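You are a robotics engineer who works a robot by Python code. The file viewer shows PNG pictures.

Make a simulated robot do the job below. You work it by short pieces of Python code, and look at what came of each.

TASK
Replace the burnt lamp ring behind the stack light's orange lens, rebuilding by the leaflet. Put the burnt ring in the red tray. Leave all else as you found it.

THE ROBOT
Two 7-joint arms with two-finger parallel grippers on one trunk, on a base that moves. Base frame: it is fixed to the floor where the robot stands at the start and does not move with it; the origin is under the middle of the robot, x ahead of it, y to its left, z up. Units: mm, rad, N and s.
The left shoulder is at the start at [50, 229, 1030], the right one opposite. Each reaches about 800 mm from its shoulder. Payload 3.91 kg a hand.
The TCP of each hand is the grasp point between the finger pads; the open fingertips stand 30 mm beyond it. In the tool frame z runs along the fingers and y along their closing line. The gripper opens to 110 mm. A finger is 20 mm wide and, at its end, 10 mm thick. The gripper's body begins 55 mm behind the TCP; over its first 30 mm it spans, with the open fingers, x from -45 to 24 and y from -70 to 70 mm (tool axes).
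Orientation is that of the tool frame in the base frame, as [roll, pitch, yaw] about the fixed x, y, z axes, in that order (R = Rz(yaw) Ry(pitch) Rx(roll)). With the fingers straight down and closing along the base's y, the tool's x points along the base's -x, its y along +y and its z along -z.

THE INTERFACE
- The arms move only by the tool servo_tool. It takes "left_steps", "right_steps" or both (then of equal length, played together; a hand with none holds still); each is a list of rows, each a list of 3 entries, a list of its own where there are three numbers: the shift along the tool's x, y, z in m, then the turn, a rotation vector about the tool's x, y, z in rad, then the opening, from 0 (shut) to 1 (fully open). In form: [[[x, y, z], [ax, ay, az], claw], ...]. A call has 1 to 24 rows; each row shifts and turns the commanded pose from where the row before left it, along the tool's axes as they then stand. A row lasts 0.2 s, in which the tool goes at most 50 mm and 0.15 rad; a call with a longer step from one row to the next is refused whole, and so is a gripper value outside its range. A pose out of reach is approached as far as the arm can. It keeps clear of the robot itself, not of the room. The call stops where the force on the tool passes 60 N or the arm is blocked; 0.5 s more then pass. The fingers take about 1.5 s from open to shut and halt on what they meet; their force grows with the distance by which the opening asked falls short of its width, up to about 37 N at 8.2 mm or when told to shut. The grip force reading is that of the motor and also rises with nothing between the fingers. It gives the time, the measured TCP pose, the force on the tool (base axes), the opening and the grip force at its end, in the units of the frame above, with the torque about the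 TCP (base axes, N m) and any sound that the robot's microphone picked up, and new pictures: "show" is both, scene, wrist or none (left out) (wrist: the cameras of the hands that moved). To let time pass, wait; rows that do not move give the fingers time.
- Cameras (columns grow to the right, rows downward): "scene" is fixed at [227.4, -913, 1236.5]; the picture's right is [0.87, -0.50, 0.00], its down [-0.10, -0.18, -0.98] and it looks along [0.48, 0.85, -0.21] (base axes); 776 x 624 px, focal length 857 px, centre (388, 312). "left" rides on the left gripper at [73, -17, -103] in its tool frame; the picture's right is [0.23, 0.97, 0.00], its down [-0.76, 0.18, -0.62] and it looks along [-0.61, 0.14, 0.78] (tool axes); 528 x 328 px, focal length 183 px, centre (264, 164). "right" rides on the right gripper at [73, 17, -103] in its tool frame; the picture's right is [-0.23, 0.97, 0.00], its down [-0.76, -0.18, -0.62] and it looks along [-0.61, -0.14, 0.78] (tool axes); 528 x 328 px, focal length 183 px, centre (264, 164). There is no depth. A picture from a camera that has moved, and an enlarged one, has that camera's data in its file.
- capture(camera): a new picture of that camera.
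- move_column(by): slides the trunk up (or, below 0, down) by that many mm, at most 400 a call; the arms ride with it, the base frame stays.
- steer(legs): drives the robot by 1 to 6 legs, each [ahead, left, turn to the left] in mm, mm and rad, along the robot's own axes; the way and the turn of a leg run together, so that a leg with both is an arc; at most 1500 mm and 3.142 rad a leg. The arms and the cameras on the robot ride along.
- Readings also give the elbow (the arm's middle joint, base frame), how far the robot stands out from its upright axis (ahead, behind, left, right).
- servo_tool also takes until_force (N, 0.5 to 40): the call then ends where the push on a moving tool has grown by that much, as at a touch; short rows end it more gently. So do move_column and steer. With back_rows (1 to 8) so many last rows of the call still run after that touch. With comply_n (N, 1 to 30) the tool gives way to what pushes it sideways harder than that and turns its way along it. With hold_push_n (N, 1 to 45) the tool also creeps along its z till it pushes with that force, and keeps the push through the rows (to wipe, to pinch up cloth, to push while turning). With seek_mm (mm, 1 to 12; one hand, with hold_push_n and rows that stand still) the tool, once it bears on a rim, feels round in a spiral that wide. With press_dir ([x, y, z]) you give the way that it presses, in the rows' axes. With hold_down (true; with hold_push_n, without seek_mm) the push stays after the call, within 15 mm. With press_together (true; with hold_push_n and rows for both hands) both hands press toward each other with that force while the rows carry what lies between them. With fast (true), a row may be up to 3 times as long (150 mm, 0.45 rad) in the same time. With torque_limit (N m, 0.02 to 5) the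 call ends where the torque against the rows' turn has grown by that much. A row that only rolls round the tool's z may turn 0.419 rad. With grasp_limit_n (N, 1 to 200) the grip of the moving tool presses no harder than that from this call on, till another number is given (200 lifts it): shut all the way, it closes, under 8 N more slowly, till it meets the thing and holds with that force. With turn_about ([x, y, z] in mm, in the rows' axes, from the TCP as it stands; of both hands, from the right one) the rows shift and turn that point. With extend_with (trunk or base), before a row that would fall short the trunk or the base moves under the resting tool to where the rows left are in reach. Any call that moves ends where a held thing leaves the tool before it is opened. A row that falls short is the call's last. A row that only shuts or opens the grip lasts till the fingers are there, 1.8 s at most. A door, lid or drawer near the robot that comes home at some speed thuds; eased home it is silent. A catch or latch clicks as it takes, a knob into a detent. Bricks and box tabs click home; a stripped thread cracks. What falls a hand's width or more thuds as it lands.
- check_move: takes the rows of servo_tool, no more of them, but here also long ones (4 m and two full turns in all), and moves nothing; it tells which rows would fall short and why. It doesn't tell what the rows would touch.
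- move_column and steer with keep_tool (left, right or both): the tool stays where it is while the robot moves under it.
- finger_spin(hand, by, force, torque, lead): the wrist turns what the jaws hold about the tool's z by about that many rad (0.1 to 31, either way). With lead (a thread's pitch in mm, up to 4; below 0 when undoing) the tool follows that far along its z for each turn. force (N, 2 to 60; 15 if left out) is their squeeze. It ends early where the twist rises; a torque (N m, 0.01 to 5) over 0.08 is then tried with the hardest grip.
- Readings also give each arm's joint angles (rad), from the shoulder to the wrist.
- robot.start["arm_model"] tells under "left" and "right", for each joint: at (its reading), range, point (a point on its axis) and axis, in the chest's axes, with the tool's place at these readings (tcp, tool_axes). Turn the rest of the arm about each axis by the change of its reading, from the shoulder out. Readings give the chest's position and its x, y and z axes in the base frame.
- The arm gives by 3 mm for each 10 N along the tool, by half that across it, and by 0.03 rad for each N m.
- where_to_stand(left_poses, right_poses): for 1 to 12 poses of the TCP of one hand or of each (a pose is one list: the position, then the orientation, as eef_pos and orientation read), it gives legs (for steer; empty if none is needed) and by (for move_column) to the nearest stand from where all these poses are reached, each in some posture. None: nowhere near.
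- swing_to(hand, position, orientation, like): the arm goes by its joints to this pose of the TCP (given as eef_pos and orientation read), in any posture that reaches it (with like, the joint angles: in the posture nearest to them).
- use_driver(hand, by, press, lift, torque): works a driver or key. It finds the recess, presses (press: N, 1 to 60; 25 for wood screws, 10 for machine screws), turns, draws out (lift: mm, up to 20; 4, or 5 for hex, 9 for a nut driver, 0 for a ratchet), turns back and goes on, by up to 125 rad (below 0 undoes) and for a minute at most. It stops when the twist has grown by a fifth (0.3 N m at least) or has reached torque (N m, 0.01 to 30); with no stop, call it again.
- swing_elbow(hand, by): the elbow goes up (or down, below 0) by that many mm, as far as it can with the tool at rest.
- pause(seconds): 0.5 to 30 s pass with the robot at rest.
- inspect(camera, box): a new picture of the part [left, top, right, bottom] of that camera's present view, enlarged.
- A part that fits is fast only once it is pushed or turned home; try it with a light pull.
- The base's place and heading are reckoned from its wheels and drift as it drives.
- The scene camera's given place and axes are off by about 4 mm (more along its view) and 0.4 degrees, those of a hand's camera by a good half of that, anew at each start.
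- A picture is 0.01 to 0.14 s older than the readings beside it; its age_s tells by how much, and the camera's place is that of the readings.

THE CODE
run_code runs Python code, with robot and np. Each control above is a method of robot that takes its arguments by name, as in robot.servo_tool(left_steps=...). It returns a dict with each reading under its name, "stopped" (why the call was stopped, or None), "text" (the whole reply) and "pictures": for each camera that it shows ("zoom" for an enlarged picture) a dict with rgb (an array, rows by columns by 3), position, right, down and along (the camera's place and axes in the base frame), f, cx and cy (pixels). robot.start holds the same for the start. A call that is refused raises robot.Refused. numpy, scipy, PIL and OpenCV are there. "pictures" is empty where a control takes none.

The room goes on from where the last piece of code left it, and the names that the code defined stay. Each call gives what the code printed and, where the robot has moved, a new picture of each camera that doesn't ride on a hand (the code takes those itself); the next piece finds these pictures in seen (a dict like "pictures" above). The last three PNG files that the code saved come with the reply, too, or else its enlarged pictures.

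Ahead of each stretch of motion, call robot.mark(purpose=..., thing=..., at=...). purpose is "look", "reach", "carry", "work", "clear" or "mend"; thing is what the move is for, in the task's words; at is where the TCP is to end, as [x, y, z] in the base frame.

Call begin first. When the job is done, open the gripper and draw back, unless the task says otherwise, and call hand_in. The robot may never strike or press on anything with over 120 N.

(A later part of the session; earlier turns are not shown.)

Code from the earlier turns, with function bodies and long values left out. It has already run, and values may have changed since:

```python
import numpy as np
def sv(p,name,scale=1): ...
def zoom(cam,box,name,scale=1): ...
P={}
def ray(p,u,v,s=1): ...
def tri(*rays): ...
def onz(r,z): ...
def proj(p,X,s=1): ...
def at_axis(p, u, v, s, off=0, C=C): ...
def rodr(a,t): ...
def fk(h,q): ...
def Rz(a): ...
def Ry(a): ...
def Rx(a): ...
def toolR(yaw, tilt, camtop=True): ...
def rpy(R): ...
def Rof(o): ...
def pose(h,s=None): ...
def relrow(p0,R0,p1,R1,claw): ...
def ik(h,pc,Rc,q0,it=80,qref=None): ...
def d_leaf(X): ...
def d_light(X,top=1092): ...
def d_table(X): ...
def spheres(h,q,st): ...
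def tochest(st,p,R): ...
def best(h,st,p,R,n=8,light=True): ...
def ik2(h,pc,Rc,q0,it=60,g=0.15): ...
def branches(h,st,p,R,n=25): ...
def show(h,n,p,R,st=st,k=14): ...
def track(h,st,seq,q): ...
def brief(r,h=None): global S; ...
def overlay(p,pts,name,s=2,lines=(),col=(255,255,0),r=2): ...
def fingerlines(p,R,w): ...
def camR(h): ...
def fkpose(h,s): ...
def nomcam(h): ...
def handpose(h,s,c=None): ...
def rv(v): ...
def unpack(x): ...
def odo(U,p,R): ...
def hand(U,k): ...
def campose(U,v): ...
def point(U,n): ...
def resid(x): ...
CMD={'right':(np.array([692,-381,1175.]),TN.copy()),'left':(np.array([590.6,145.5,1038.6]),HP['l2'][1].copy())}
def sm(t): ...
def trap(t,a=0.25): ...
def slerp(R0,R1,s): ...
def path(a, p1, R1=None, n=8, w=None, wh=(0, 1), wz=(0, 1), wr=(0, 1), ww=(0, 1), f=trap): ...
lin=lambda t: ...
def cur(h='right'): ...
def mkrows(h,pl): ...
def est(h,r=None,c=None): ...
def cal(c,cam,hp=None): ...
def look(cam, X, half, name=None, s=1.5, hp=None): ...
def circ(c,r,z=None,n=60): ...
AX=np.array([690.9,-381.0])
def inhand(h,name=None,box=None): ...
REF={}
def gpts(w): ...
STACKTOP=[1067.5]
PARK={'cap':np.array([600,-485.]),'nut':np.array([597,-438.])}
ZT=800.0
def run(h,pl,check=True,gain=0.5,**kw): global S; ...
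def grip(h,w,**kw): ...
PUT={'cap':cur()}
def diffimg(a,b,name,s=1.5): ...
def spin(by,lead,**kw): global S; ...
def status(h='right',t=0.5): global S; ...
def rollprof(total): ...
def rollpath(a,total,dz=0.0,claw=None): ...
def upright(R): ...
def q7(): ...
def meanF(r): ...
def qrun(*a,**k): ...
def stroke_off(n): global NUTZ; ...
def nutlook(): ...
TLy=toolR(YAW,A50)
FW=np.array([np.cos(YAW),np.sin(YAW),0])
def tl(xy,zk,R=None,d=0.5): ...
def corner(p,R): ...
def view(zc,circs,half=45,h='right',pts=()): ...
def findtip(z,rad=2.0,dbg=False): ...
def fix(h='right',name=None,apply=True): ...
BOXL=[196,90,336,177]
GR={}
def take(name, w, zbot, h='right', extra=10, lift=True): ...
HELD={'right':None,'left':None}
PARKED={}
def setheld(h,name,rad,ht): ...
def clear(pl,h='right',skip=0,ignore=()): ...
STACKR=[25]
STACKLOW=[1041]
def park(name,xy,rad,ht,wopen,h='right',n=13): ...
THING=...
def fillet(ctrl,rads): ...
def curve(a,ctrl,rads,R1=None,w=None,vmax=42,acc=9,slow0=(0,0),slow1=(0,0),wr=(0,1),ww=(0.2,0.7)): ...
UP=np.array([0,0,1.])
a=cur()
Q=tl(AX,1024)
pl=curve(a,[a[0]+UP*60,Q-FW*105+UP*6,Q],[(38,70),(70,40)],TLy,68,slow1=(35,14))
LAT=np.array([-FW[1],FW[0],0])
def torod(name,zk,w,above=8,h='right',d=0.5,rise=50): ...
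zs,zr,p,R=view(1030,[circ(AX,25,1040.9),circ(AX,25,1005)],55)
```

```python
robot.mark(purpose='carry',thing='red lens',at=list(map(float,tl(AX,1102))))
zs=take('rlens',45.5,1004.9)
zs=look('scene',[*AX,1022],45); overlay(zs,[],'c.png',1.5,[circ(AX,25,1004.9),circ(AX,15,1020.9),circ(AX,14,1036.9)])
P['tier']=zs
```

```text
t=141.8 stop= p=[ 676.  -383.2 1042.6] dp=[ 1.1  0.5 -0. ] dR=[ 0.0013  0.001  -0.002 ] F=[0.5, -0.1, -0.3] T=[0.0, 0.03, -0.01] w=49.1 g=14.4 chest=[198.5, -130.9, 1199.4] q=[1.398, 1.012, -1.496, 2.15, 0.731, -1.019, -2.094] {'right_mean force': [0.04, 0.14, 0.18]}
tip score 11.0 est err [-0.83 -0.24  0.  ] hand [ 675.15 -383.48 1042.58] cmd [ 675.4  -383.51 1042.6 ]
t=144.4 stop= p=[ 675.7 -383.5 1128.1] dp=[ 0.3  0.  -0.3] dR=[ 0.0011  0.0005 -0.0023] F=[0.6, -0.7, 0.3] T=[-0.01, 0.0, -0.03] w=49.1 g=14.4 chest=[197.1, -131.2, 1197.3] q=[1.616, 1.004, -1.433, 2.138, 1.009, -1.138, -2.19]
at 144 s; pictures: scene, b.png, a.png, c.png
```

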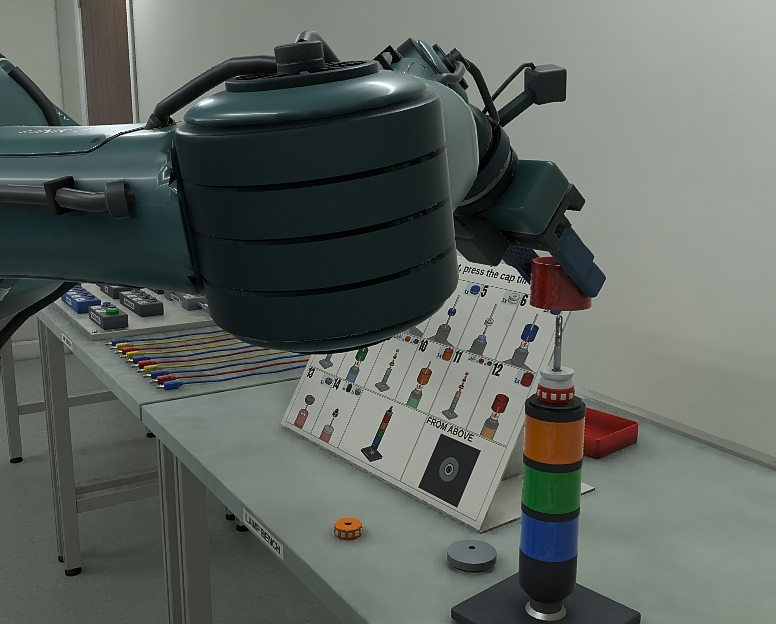

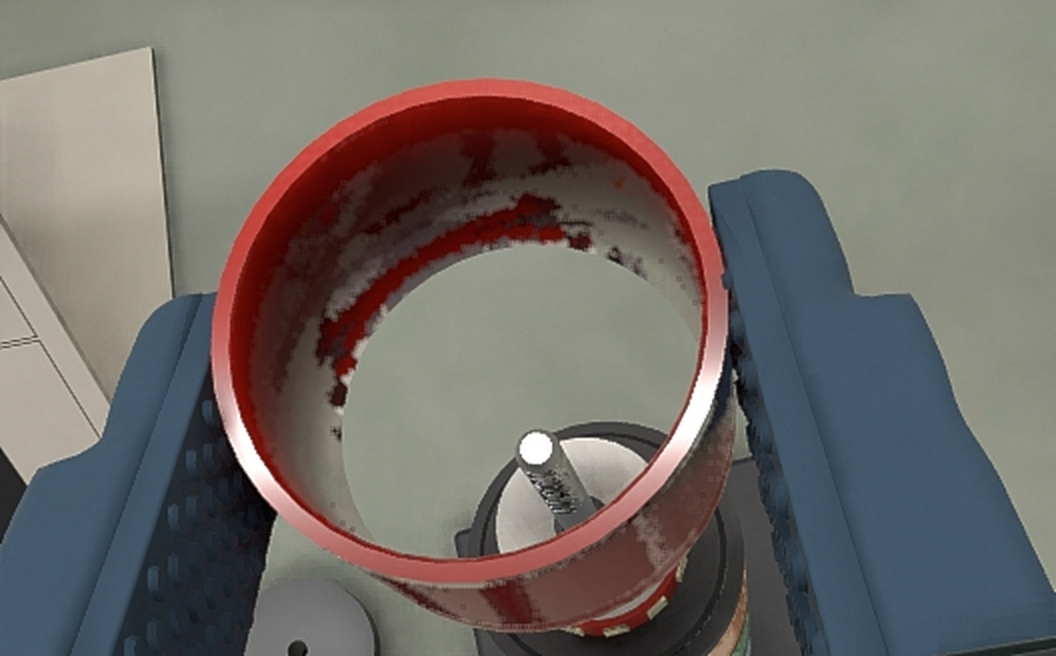

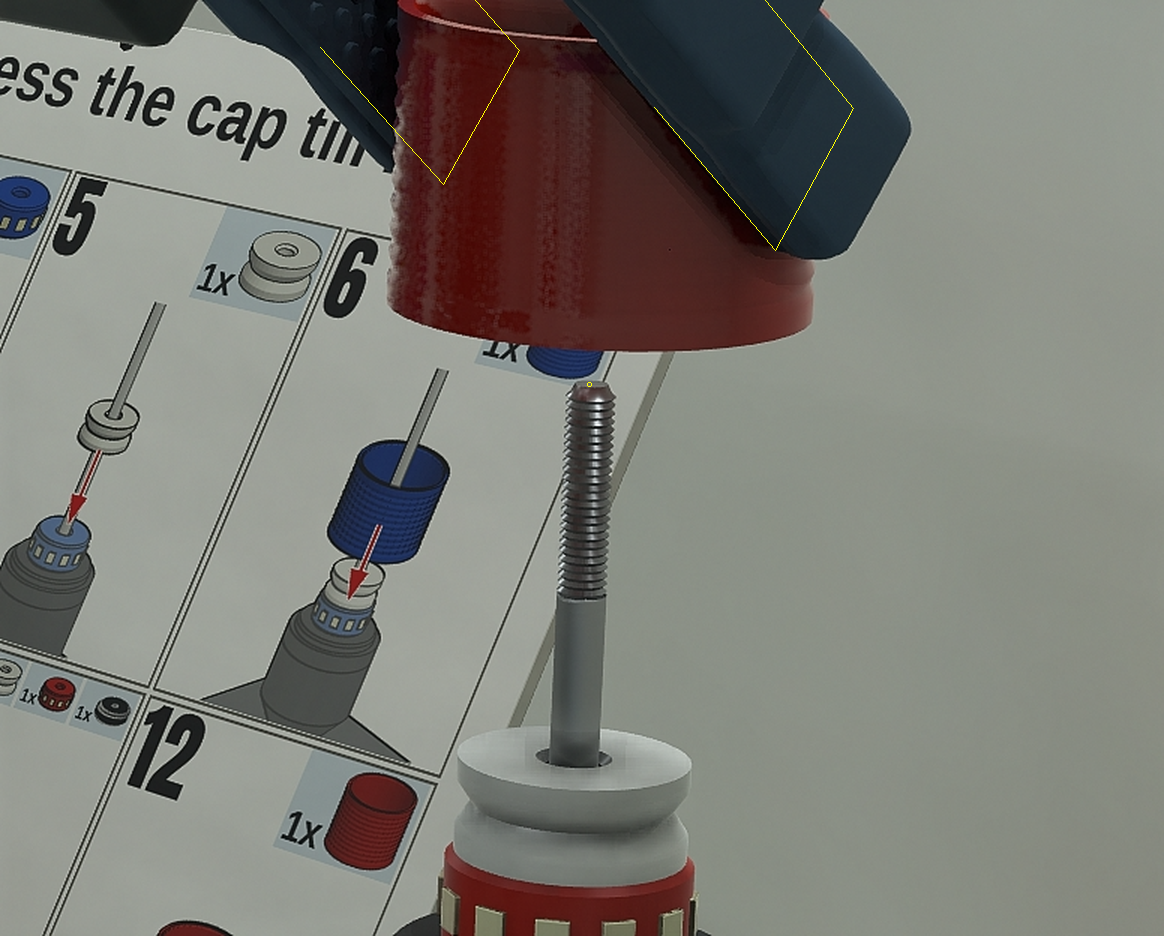

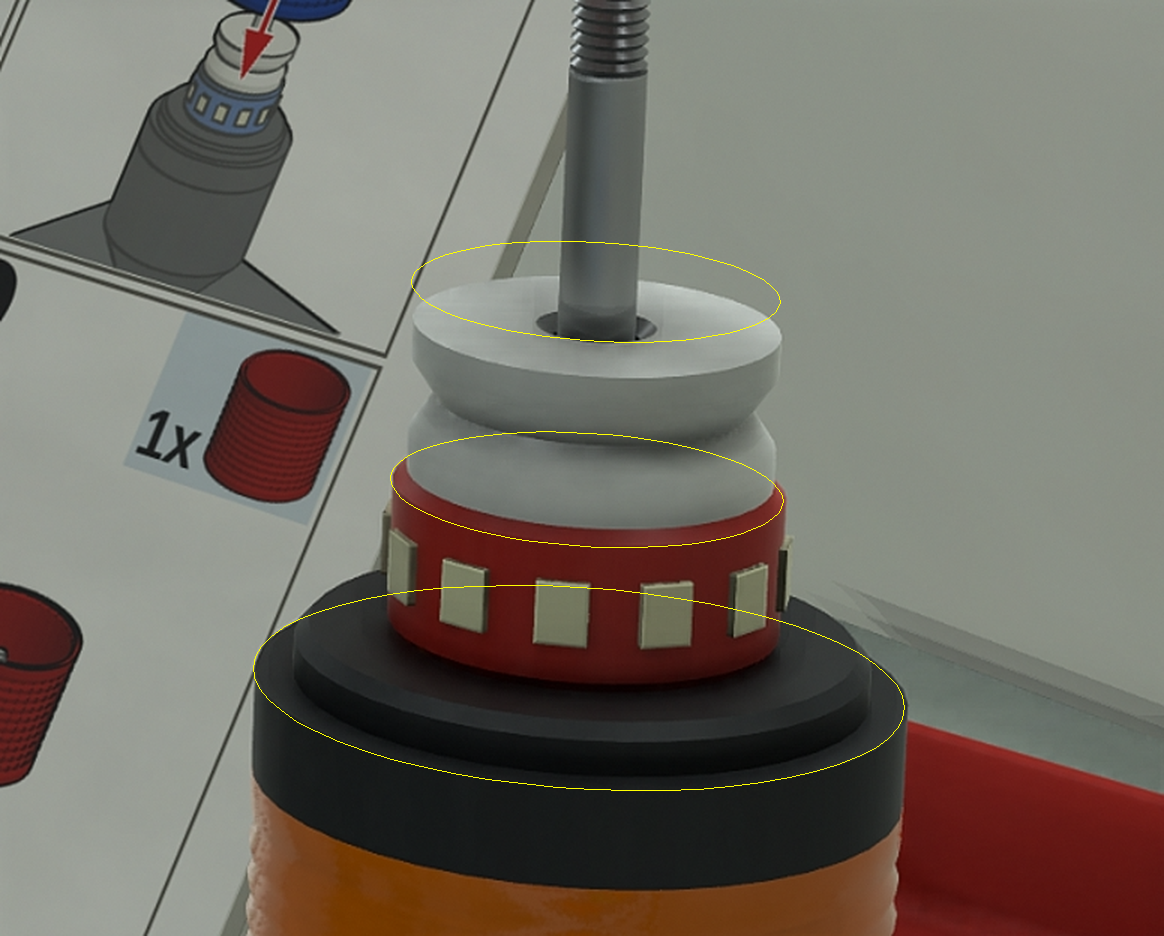

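```python
z=P['tier']
print([at_axis(z,u,v,1.5,off,AX) for u,v,off in [(597,326,0),(413,325,0),(781,345,0),(595,527,14),(590,686,15),(585,722,21),(585,775,22),(295,645,0),(868,680,0),(580,889,25)]])
STACKR[0]=15.8; STACKTOP[0]=1034; STACKLOW[0]=1009
park('rlens',(690,-182),25,36,62)
torod('sp1',1021.8,48,d=0)
r=run('right',path(cur(),tl(AX,1021.8,d=0),TLy,n=3,w=38,wh=(0,0.7),wr=(0,0.7)))
p,R=fix(); print('corner',corner(p,R).round(2))
zs,zr,p,R=view(1028,[circ(AX,14,1034),circ(AX,14,1021)],45)
```

```text
[(0.26, 1034.03), (-13.77, 1033.25), (14.25, 1033.36), (0.81, 1022.14), (0.99, 1009.75), (0.74, 1008.84), (0.92, 1004.96), (-21.85, 1006.59), (22.14, 1006.77), (0.94, 996.9)]
clearance {'light': 10.1, 'leaf': 28.7, 'table': 4.0, 'parts': 17.0}
t=147.5 stop= p=[ 673.7 -184.2  841.1] dp=[-0.5  0.2 -0.6] dR=[0.0008 0.0038 0.0032] F=[0.3, -0.4, -1.2] T=[-0.01, -0.04, -0.01] w=49.1 g=14.6 chest=[198.6, -129.4, 1200.7] q=[1.115, 0.311, -1.843, 1.721, 0.126, -1.122, -1.534] 
t=148.9 stop=stopped in row 5 (right hand): the force on the tool changed by as much as was asked; the  p=[ 674.5 -185.   837. ] dp=[ 0.5 -0.6  3.6] dR=[-0.      0.0011  0.0013] F=[-0.4, -0.2, 1.3] T=[-0.03, -0.04, 0.0] w=49.1 g=14.7 chest=[198.5, -129.4, 1200.6] q=[1.11, 0.309, -1.845, 1.712, 0.119, -1.117, -1.531] 
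touch z error -0.7
t=149.6 stop= p=[ 674.  -185.4  837.1] dp=[-0.5 -0.4  0.1] dR=[-0.      0.0003 -0.    ] F=[0.1, 0.0, -0.5] T=[0.01, 0.02, -0.01] w=62.2 g=0.0 chest=[198.6, -129.4, 1200.7] q=[1.11, 0.311, -1.845, 1.716, 0.119, -1.119, -1.531] {'right_mean force': [-0.11, -0.12, 0.26]}
16 rows
clearance {'light': 8.2, 'leaf': 52.6, 'table': 20.5, 'parts': 4.0}
t=153.2 stop= p=[ 673.9 -383.2 1057.3] dp=[-0.7  0.3  0.6] dR=[-0.0018  0.0017  0.0022] F=[0.8, -0.3, 0.2] T=[0.03, -0.01, -0.01] w=48.7 g=0.0 chest=[198.4, -132.0, 1201.6] q=[1.604, 1.016, -1.688, 2.162, 0.778, -0.972, -2.032] 
tip score 12.0 est err [-1.14  0.64  0.  ] hand [ 672.72 -382.53 1057.31] cmd [ 674.2  -383.32 1057.02]
t=154.1 stop= p=[ 674.4 -384.4 1049.7] dp=[-0.1 -0.9  0.9] dR=[-0.0061 -0.0066  0.002 ] F=[0.2, 0.2, 0.4] T=[0.01, 0.0, 0.01] w=37.8 g=0.0 chest=[198.3, -132.0, 1201.6] q=[1.583, 1.016, -1.695, 2.159, 0.738, -0.96, -2.021] 
tip score 11.5 est err [-0.74  0.81  0.  ] hand [ 673.66 -383.6  1049.65] cmd [ 674.46 -383.94 1049.2 ]
corner [ 690.2  -381.26 1022.8 ]
at 154 s; pictures: scene, c.png, a.png, b.png
```

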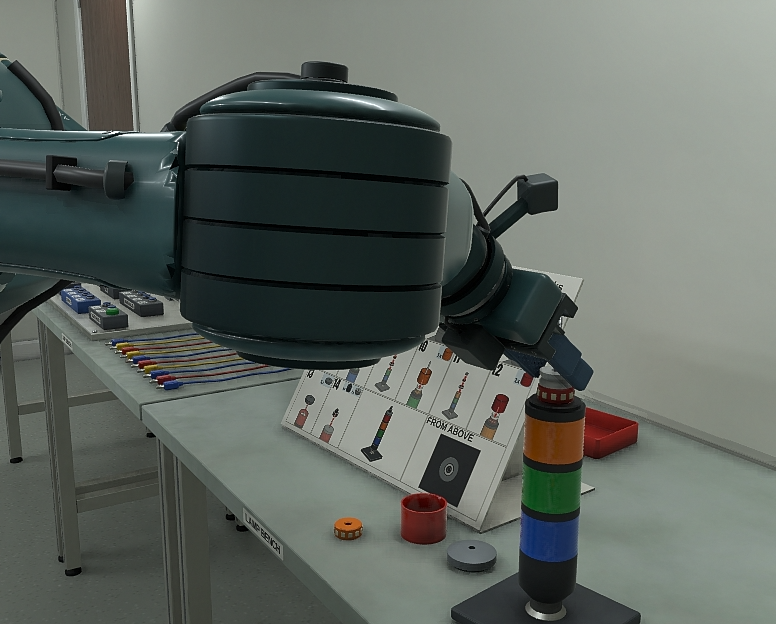

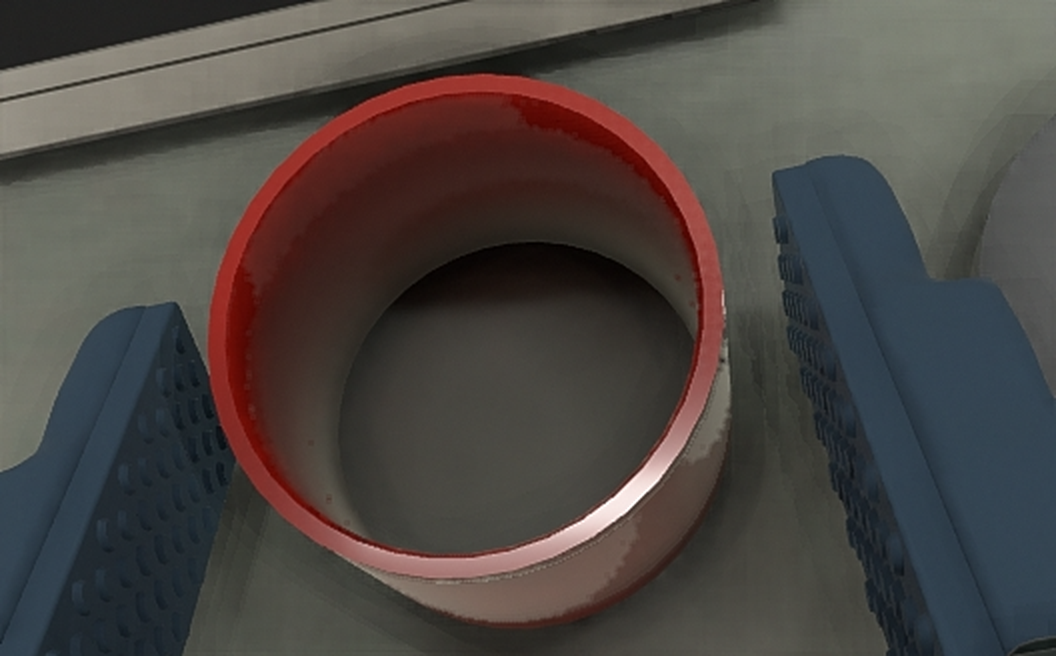

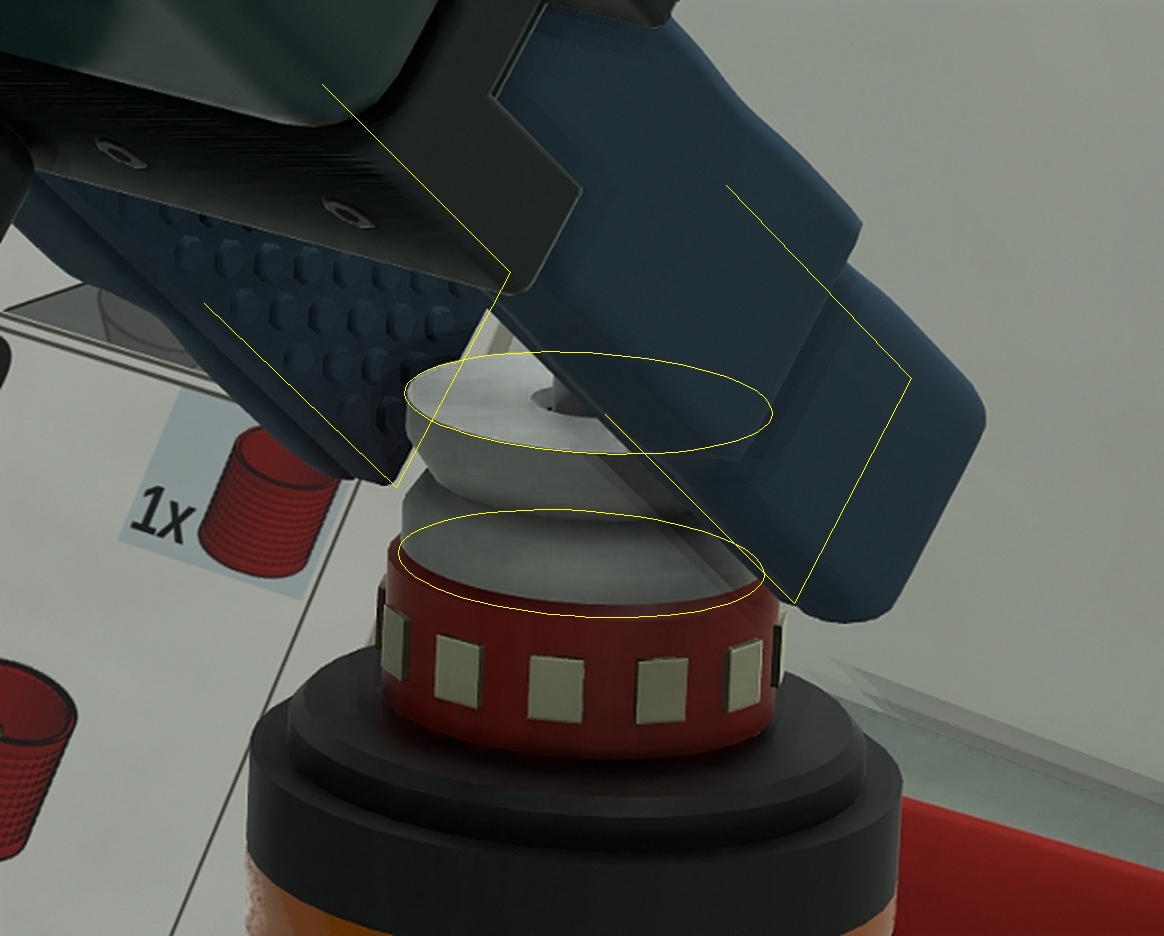

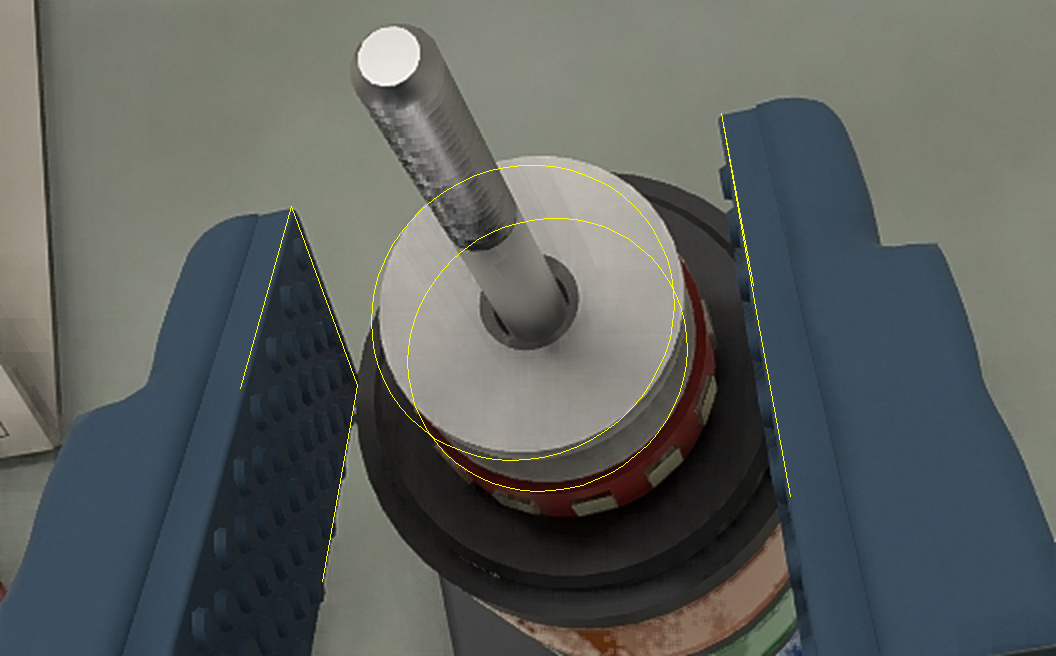

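```python
robot.mark(purpose='carry',thing='spacer',at=list(map(float,tl(AX,1091))))
zs=take('sp1',23.5,1022.0)
```

```text
t=155.0 stop= p=[ 674.7 -384.5 1049.7] dp=[ 1.  -0.9  0.5] dR=[-0.0014 -0.0026  0.0023] F=[0.2, 0.4, -0.5] T=[0.05, 0.0, 0.01] w=26.9 g=14.4 chest=[198.2, -131.9, 1201.6] q=[1.583, 1.016, -1.695, 2.157, 0.742, -0.956, -2.023] {'right_mean force': [0.14, 0.2, 0.24]}
tip score 11.5 est err [-0.64  0.59  0.  ] hand [ 674.03 -383.91 1049.67] cmd [ 674.16 -384.05 1049.43]
t=157.3 stop= p=[ 675.5 -385.4 1118.2] dp=[ 1.3 -1.3  0.1] dR=[-0.0015 -0.002   0.0006] F=[0.0, 0.2, 0.1] T=[-0.01, -0.01, 0.01] w=26.9 g=14.4 chest=[198.4, -132.0, 1201.6] q=[1.723, 1.019, -1.613, 2.154, 0.972, -1.045, -2.133]
at 157 s; pictures: scene, b.png, a.png
```

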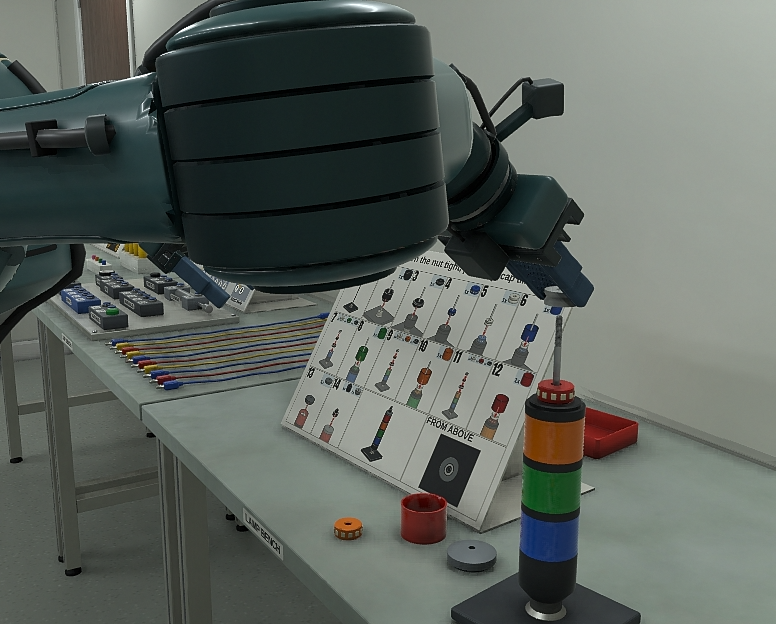

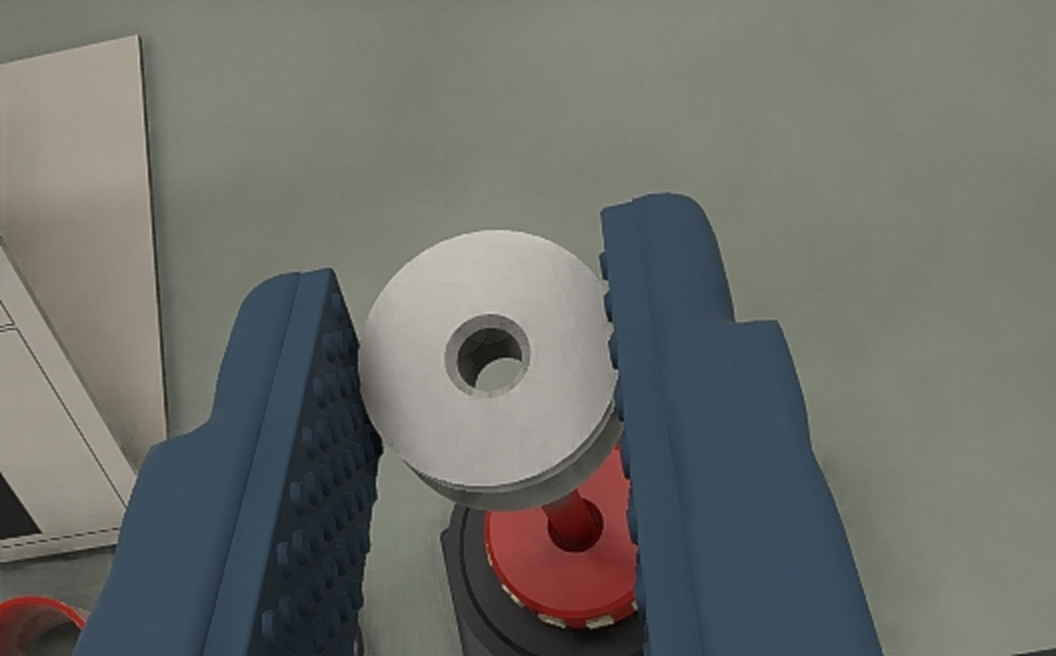

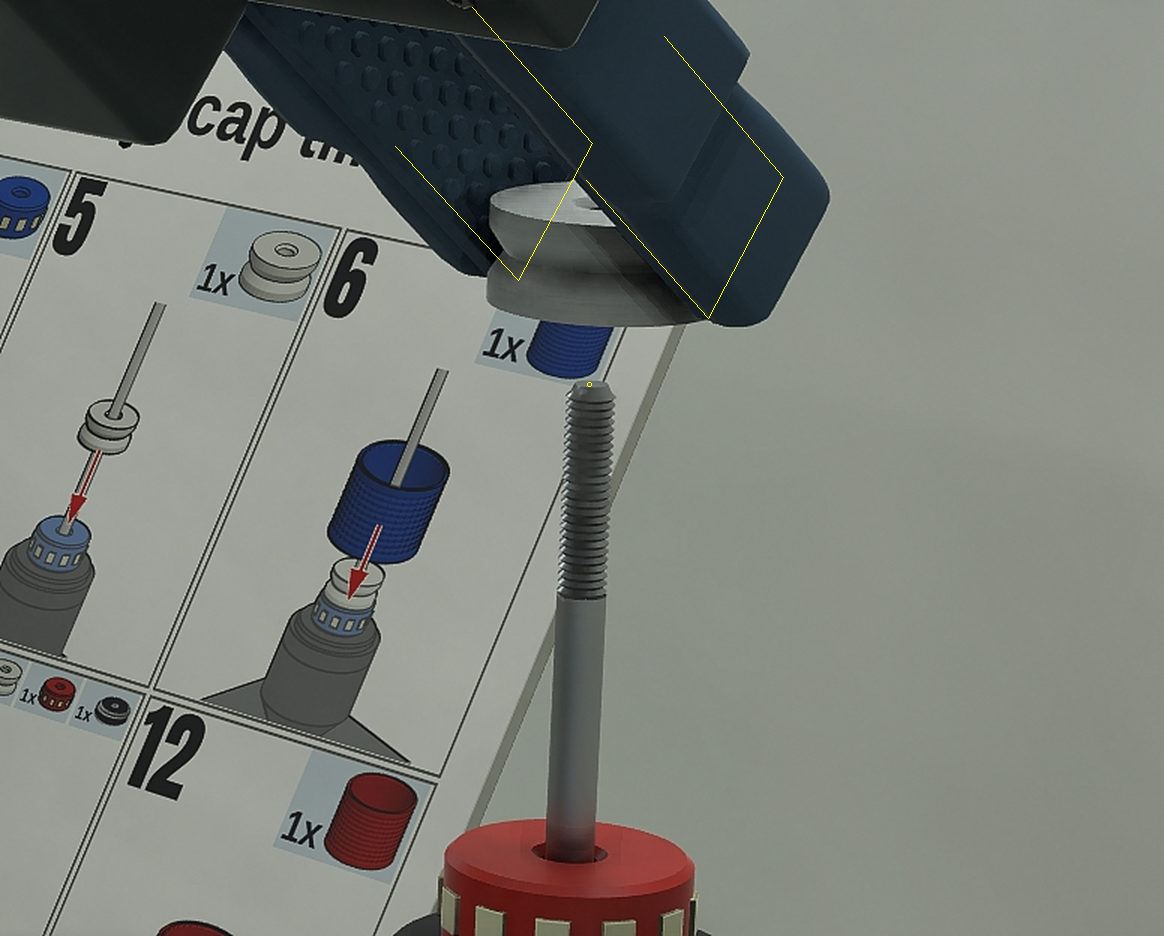

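```python
STACKTOP[0]=1022
PARKED['spare']=(np.array([617.6,-143.2]),15.8,13)
park('sp1',(681,-112),14,12,40)
torod('rring',1010.8,50)
r=run('right',path(cur(),tl(AX,1010.8),TLy,n=3,w=41,wh=(0,0.7),wr=(0,0.7)))
p,R=fix(); print('corner',corner(p,R).round(2))
zs,zr,p,R=view(1018,[circ(AX,14,1022),circ(AX,15,1009.5)],45)
```

```text
clearance {'light': 9.8, 'leaf': 38.1, 'table': 3.8, 'parts': 16.7}
Traceback (most recent call last):
  File "code48", line 4, in <module>
    park('sp1',(681,-112),14,12,40)
    ~~~~^^^^^^^^^^^^^^^^^^^^^^^^^^^
  File "code40", line 34, in park
    r=run(h,pl); assert r['stopped'] is None
  File "code26", line 8, in run
    assert mx<=0.05 and mr<=0.42,(mx,mr)
           ^^^^^^^^^^^^^^^^^^^^^
AssertionError: (np.float64(0.057583523160695683), np.float64(0.0007264295548467442))
at 157 s; pictures: none, as the robot has not moved
```

```python
def park(name,xy,rad,ht,wopen,h='right'):
    g=GR[name]; setheld(h,name,rad,ht); PARK[name]=np.array(xy,float)
    tgt=g['p']+np.r_[PARK[name]-AX,ZT-g['zbot']]
    robot.mark(purpose='carry',thing=THING[name],at=list(map(float,tgt)))
    a=cur(h); D=np.r_[(tgt-a[0])[:2],0]; L=np.linalg.norm(D)
    pl=curve(a,[a[0]+D/L*min(L,115),tgt+UP*100,tgt+UP*3.5],[(70,70),(70,50)],TLy,slow1=(8,10))
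    print(len(pl),'rows'); m=clear(pl,h); assert min(m['light'],m['leaf'],m['parts'])>5
    r=run(h,pl); assert r['stopped'] is None
    a=cur(h); r=run(h,path(a,a[0]-[0,0,8],n=5,f=lin),until_force=2.5)
    print('touch z error',round(CMD[h][0][2]-tgt[2],1))
    assert r['stopped'] and abs(CMD[h][0][2]-tgt[2])<3
    REF[name+'T']=inhand(h,None,BOXL)
    robot.mark(purpose='clear',thing=THING[name],at=list(map(float,tgt+[0,0,50])))
    a=cur(h); r=grip(h,wopen); PUT[name]=(0.5*(a[0]+CMD[h][0]),a[1],a[2]); HELD[h]=None
    REF[name+'R']=inhand(h,'c.png',BOXL)
    PARKED[name]=(PARK[name],rad,ht)
park('sp1',(681,-112),14,12,40)
torod('rring',1010.8,50)
r=run('right',path(cur(),tl(AX,1010.8),TLy,n=3,w=41,wh=(0,0.7),wr=(0,0.7)))
p,R=fix(); print('corner',corner(p,R).round(2))
zs,zr,p,R=view(1018,[circ(AX,14,1022),circ(AX,15,1009.5)],45)
```

```text
16 rows
clearance {'light': 9.8, 'leaf': 38.0, 'table': 3.3, 'parts': 16.6}
t=160.8 stop= p=[ 665.1 -113.9  831.4] dp=[1.  1.  0.2] dR=[ 0.0036 -0.0029 -0.002 ] F=[-0.2, 0.4, -0.6] T=[-0.02, 0.01, 0.01] w=26.9 g=14.1 chest=[198.3, -132.0, 1201.3] q=[1.173, 0.059, -1.969, 1.578, 0.185, -1.183, -1.377] 
t=162.4 stop=stopped in row 5 (right hand): the force on the tool changed by as much as was asked; the  p=[ 665.1 -113.6  827.5] dp=[0.5 0.9 4.2] dR=[ 0.0027 -0.0007  0.0009] F=[-0.1, 0.7, -0.1] T=[0.0, -0.03, 0.02] w=26.9 g=14.6 chest=[198.3, -132.0, 1201.3] q=[1.164, 0.056, -1.972, 1.567, 0.178, -1.175, -1.375] 
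touch z error -0.2
t=163.1 stop= p=[ 665.2 -113.7  827.4] dp=[ 0.  -0.1 -0.1] dR=[-0.0001  0.0001 -0.0002] F=[0.7, 0.5, 0.2] T=[-0.01, 0.02, -0.01] w=40.1 g=0.1 chest=[198.3, -132.0, 1201.3] q=[1.164, 0.056, -1.972, 1.567, 0.178, -1.175, -1.375] {'right_mean force': [-0.18, 0.11, 0.2]}
17 rows
clearance {'light': 9.0, 'leaf': 46.6, 'table': 11.4, 'parts': 5.1}
t=166.8 stop= p=[ 674.7 -383.2 1045.8] dp=[-0.3  0.2  0.1] dR=[ 0.0019  0.0018 -0.0035] F=[-0.7, -0.4, -0.5] T=[-0.01, 0.03, -0.02] w=50.1 g=0.0 chest=[198.3, -132.0, 1201.9] q=[1.763, 0.984, -1.913, 2.155, 0.73, -0.888, -1.908] 
tip score 10.9 est err [-1.03  0.58  0.  ] hand [ 673.65 -382.6  1045.84] cmd [ 674.86 -383.29 1045.79]
t=167.8 stop= p=[ 676.  -383.7 1037.2] dp=[ 0.9 -0.3 -0.6] dR=[ 0.0016  0.0017 -0.0043] F=[0.3, 0.5, -0.5] T=[0.0, -0.04, 0.0] w=41.2 g=0.0 chest=[198.3, -132.0, 1201.9] q=[1.74, 0.983, -1.918, 2.147, 0.7, -0.88, -1.895] 
tip score 10.2 est err [-0.77  0.43  0.  ] hand [ 675.19 -383.25 1037.16] cmd [ 675.49 -383.54 1037.45]
corner [ 691.52 -380.8  1010.2 ]
at 168 s; pictures: scene, c.png, a.png, b.png
```

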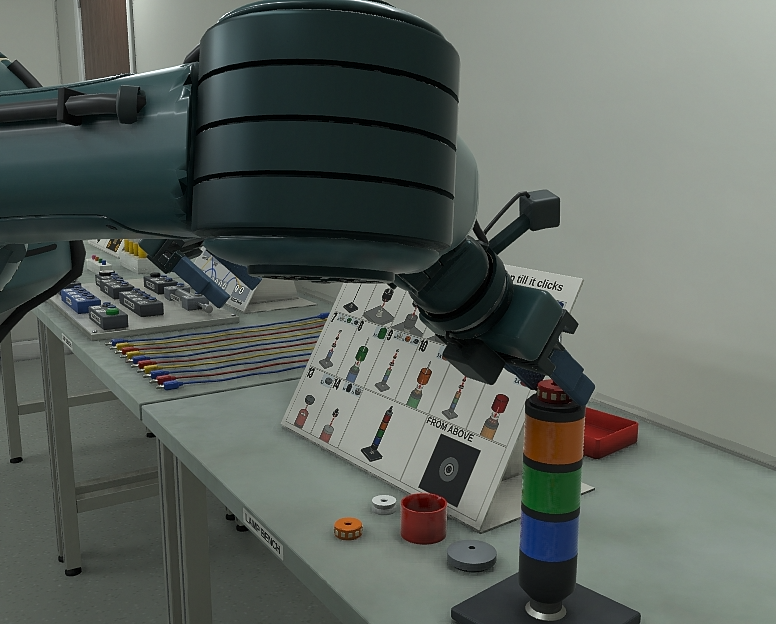

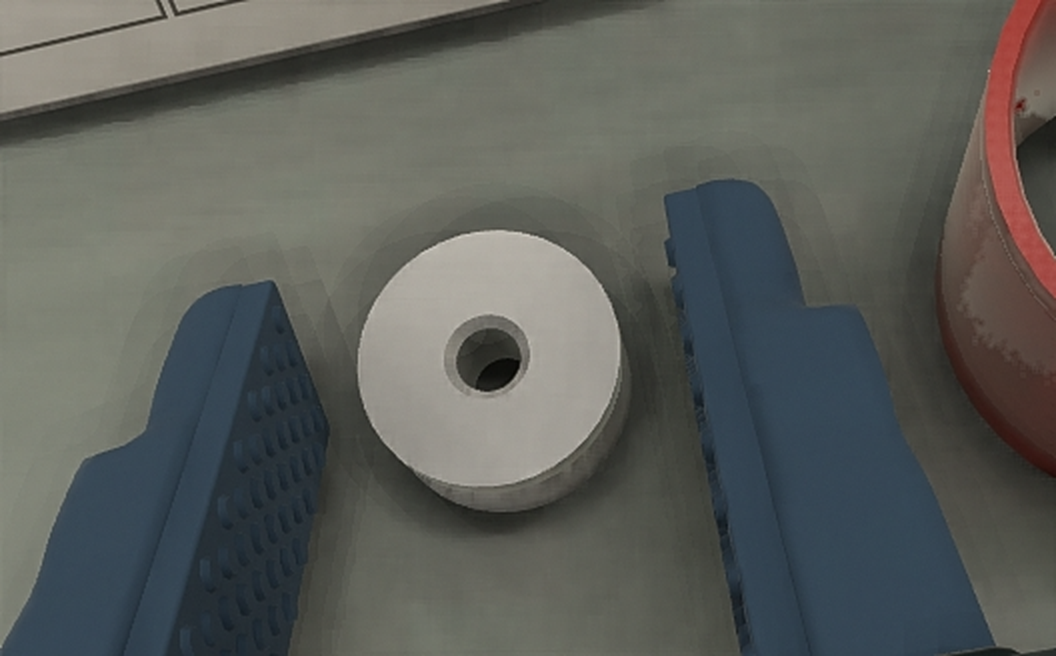

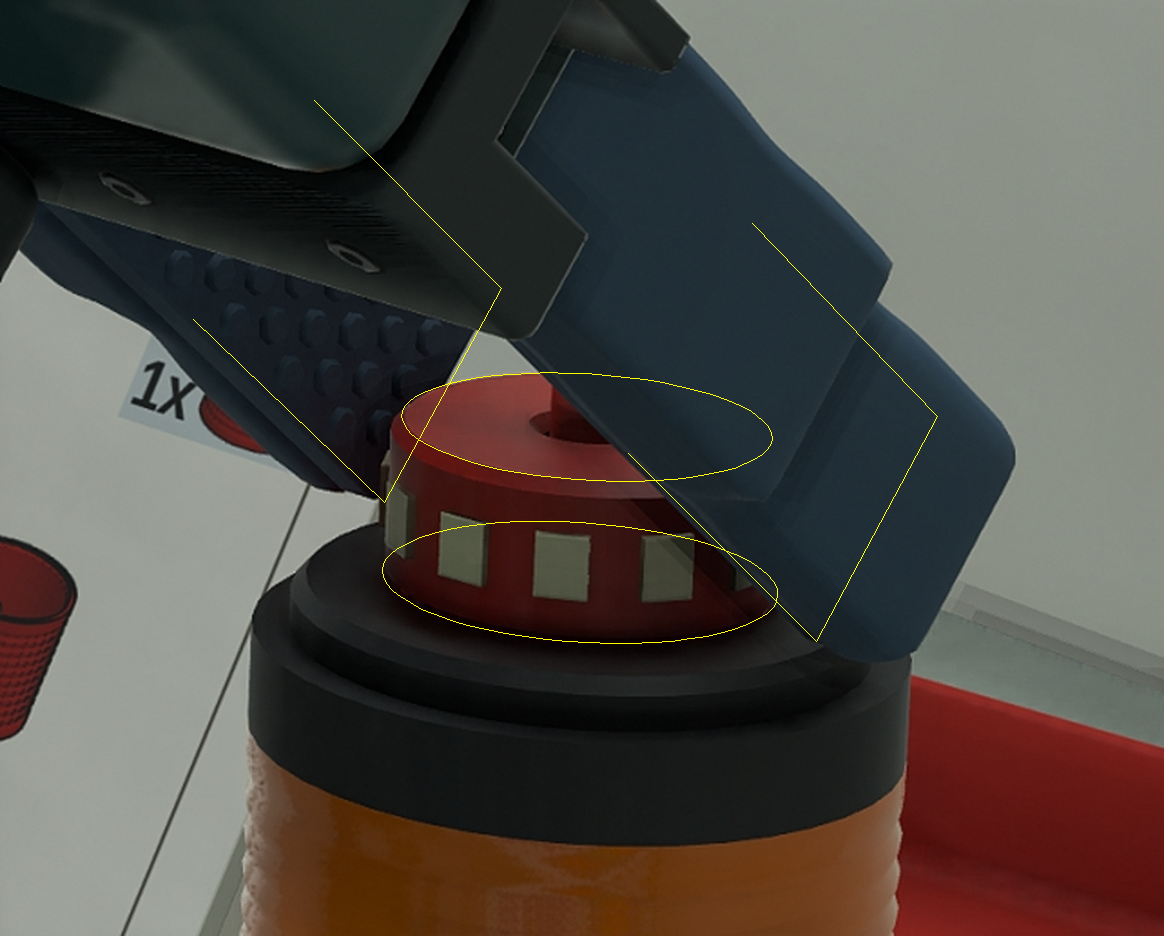

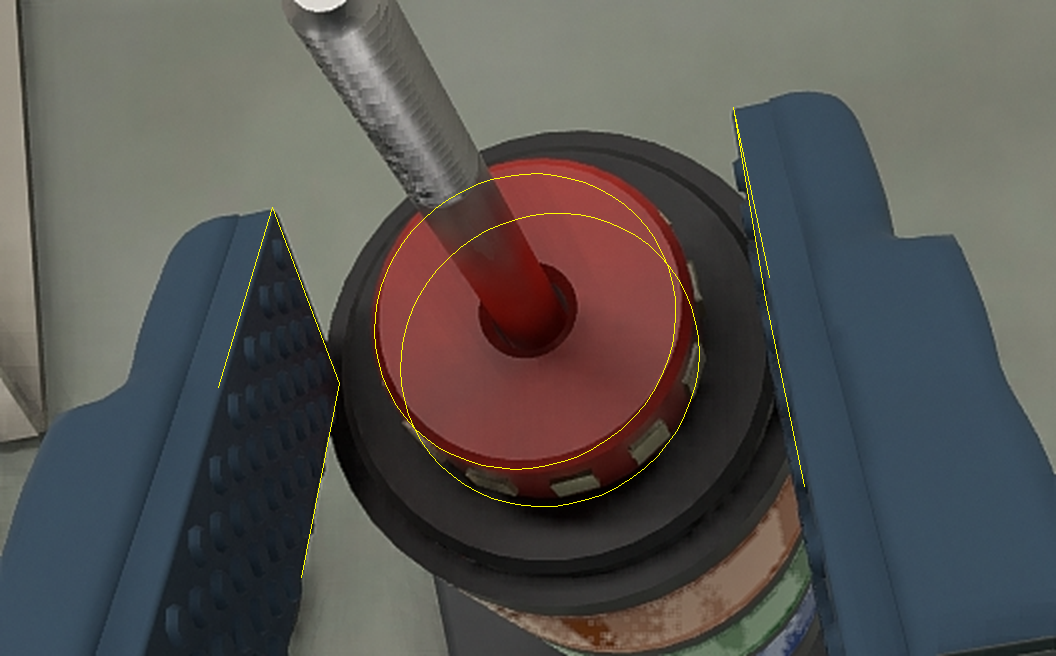

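```python
robot.mark(purpose='carry',thing='red lamp ring',at=list(map(float,tl(AX,1092))))
zs=take('rring',25.5,1009.0)
```

```text
t=168.5 stop= p=[ 675.9 -383.6 1037.2] dp=[ 0.7 -0.4 -0.3] dR=[ 0.0008  0.0008 -0.0022] F=[-0.8, -0.6, 0.3] T=[0.02, -0.03, 0.01] w=29.1 g=14.7 chest=[198.3, -132.0, 1201.9] q=[1.74, 0.983, -1.918, 2.147, 0.7, -0.88, -1.895] {'right_mean force': [-0.11, 0.18, 0.13]}
tip score 10.5 est err [-0.82  0.48  0.  ] hand [ 675.08 -383.16 1037.16] cmd [ 675.54 -383.44 1037.31]
t=171.1 stop= p=[ 675.8 -383.1 1119.5] dp=[0.3 0.3 0.5] dR=[ 0.0005 -0.0009 -0.0019] F=[0.1, 0.2, -1.1] T=[-0.04, 0.0, -0.01] w=29.1 g=14.3 chest=[197.8, -129.7, 1204.5] q=[1.936, 0.993, -1.859, 2.149, 0.995, -0.951, -2.044]
at 171 s; pictures: scene, b.png, a.png
```

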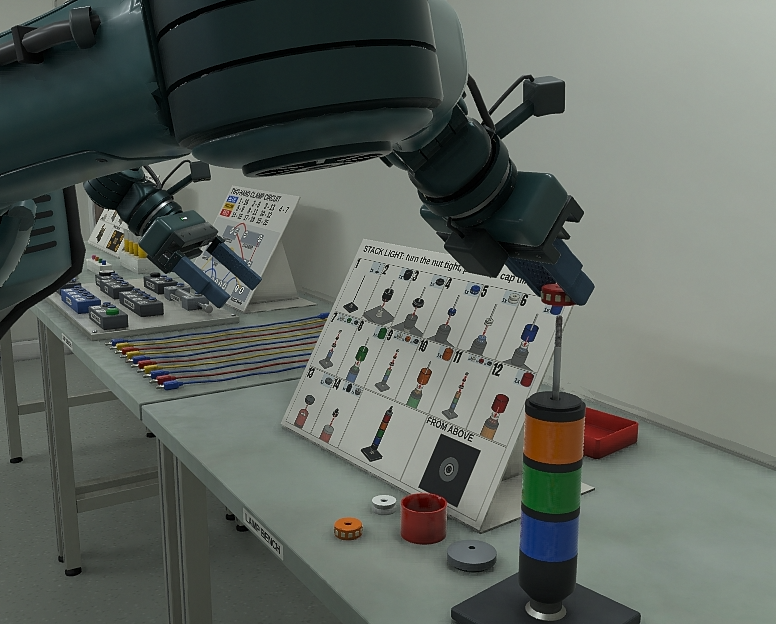

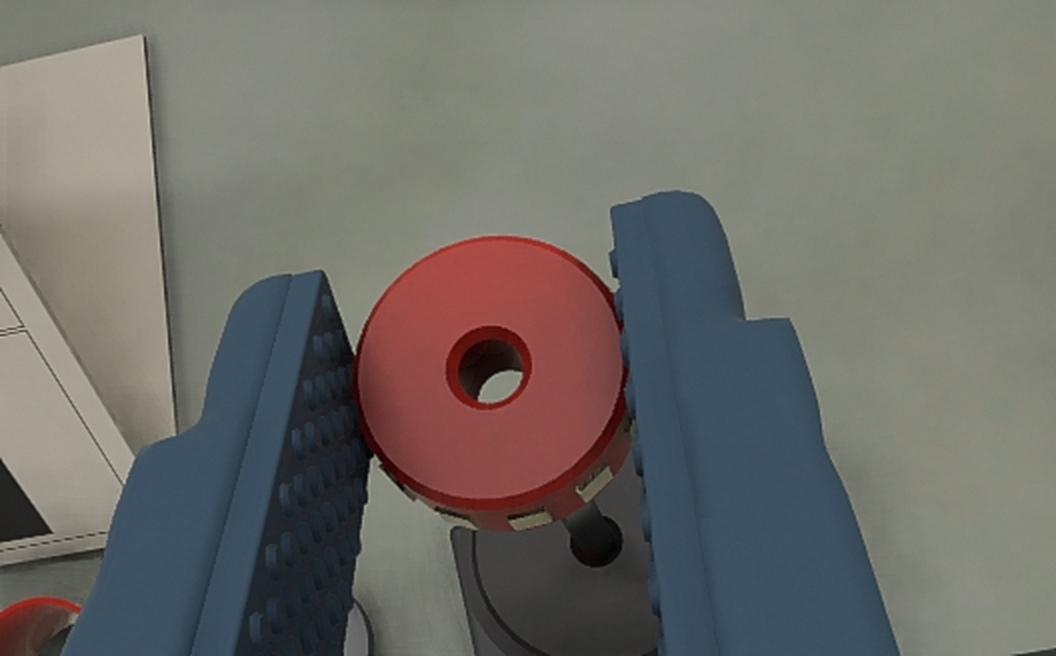

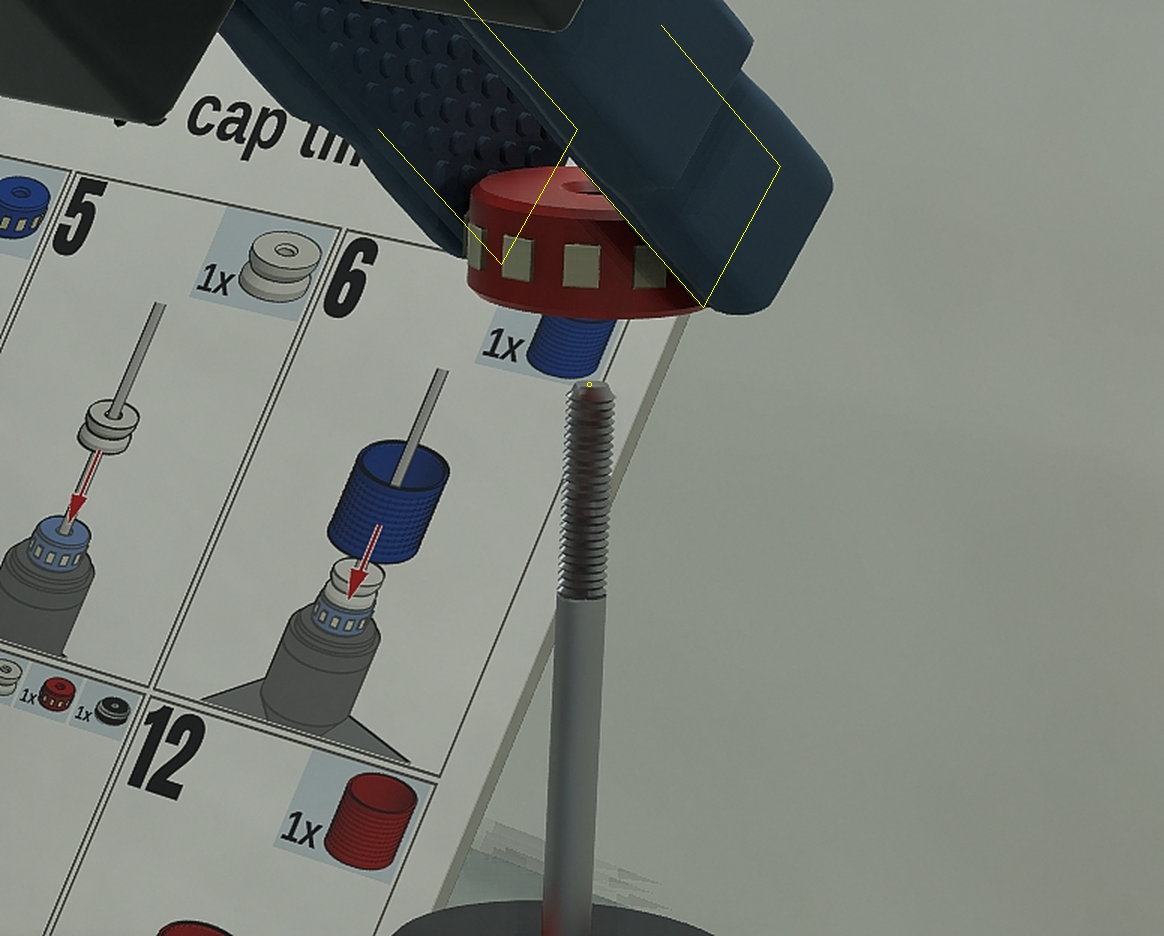

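```python
STACKR[0]=25; STACKTOP[0]=1009; STACKLOW[0]=1009
park('rring',(674,-56),15.8,13,42)
torod('div',997.9,68)
r=run('right',path(cur(),tl(AX,997.9),TLy,n=3,w=60,wh=(0,0.7),wr=(0,0.7)))
p,R=fix(); print('corner',corner(p,R).round(2))
zs,zr,p,R=view(1005,[circ(AX,25,1004.9),circ(AX,25,996.9)],50)
```

```text
17 rows
clearance {'light': 10.3, 'leaf': 34.6, 'table': 3.5, 'parts': 18.1}
t=174.8 stop= p=[657.3 -58.9 831.4] dp=[-0.8 -0.8 -0.3] dR=[0.0007 0.0017 0.0029] F=[0.8, 0.3, -0.1] T=[-0.02, -0.02, 0.02] w=29.1 g=14.7 chest=[197.8, -131.0, 1202.8] q=[1.265, -0.166, -2.105, 1.447, 0.326, -1.175, -1.241] 
t=176.3 stop=stopped in row 5 (right hand): the force on the tool changed by as much as was asked; the  p=[657.1 -58.5 828.2] dp=[-0.6  0.   4.7] dR=[0.001  0.0007 0.0017] F=[0.4, -0.2, 0.5] T=[-0.01, -0.01, -0.02] w=29.1 g=14.3 chest=[197.7, -131.0, 1202.7] q=[1.257, -0.168, -2.108, 1.438, 0.319, -1.171, -1.239] 
touch z error 0.1
t=176.8 stop= p=[657.2 -58.6 828.2] dp=[ 0.1 -0.  -0. ] dR=[-0.      0.     -0.0001] F=[-0.4, 0.7, 0.0] T=[-0.01, 0.0, 0.0] w=41.9 g=0.0 chest=[197.7, -131.0, 1202.7] q=[1.257, -0.168, -2.108, 1.438, 0.319, -1.171, -1.239] {'right_mean force': [-0.05, 0.08, 0.09]}
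18 rows
clearance {'light': 9.0, 'leaf': 46.7, 'table': 12.2, 'parts': 5.1}
t=180.7 stop= p=[ 675.1 -383.  1033.3] dp=[0.  0.4 0.4] dR=[-0.0017  0.0031  0.0048] F=[-0.1, -0.3, 0.3] T=[0.01, 0.01, -0.01] w=67.7 g=0.0 chest=[197.6, -129.9, 1199.8] q=[1.904, 0.937, -2.122, 2.145, 0.674, -0.801, -1.787] 
tip score 10.1 est err [-0.61 -0.24  0.  ] hand [ 674.44 -383.23 1033.26] cmd [ 675.04 -383.19 1033.05]
t=181.6 stop= p=[ 675.1 -382.5 1025.7] dp=[0.1 0.9 0.8] dR=[-0.0062 -0.005  -0.0034] F=[-0.1, -0.5, 0.1] T=[-0.01, 0.0, 0.0] w=60.1 g=0.0 chest=[197.6, -129.9, 1199.8] q=[1.873, 0.932, -2.119, 2.145, 0.623, -0.813, -1.754] 
tip score 8.5 est err [-0.95 -0.54  0.  ] hand [ 674.17 -383.02 1025.67] cmd [ 675.08 -382.94 1025.26]
corner [ 690.68 -380.76  998.79]
at 182 s; pictures: scene, c.png, a.png, b.png
```

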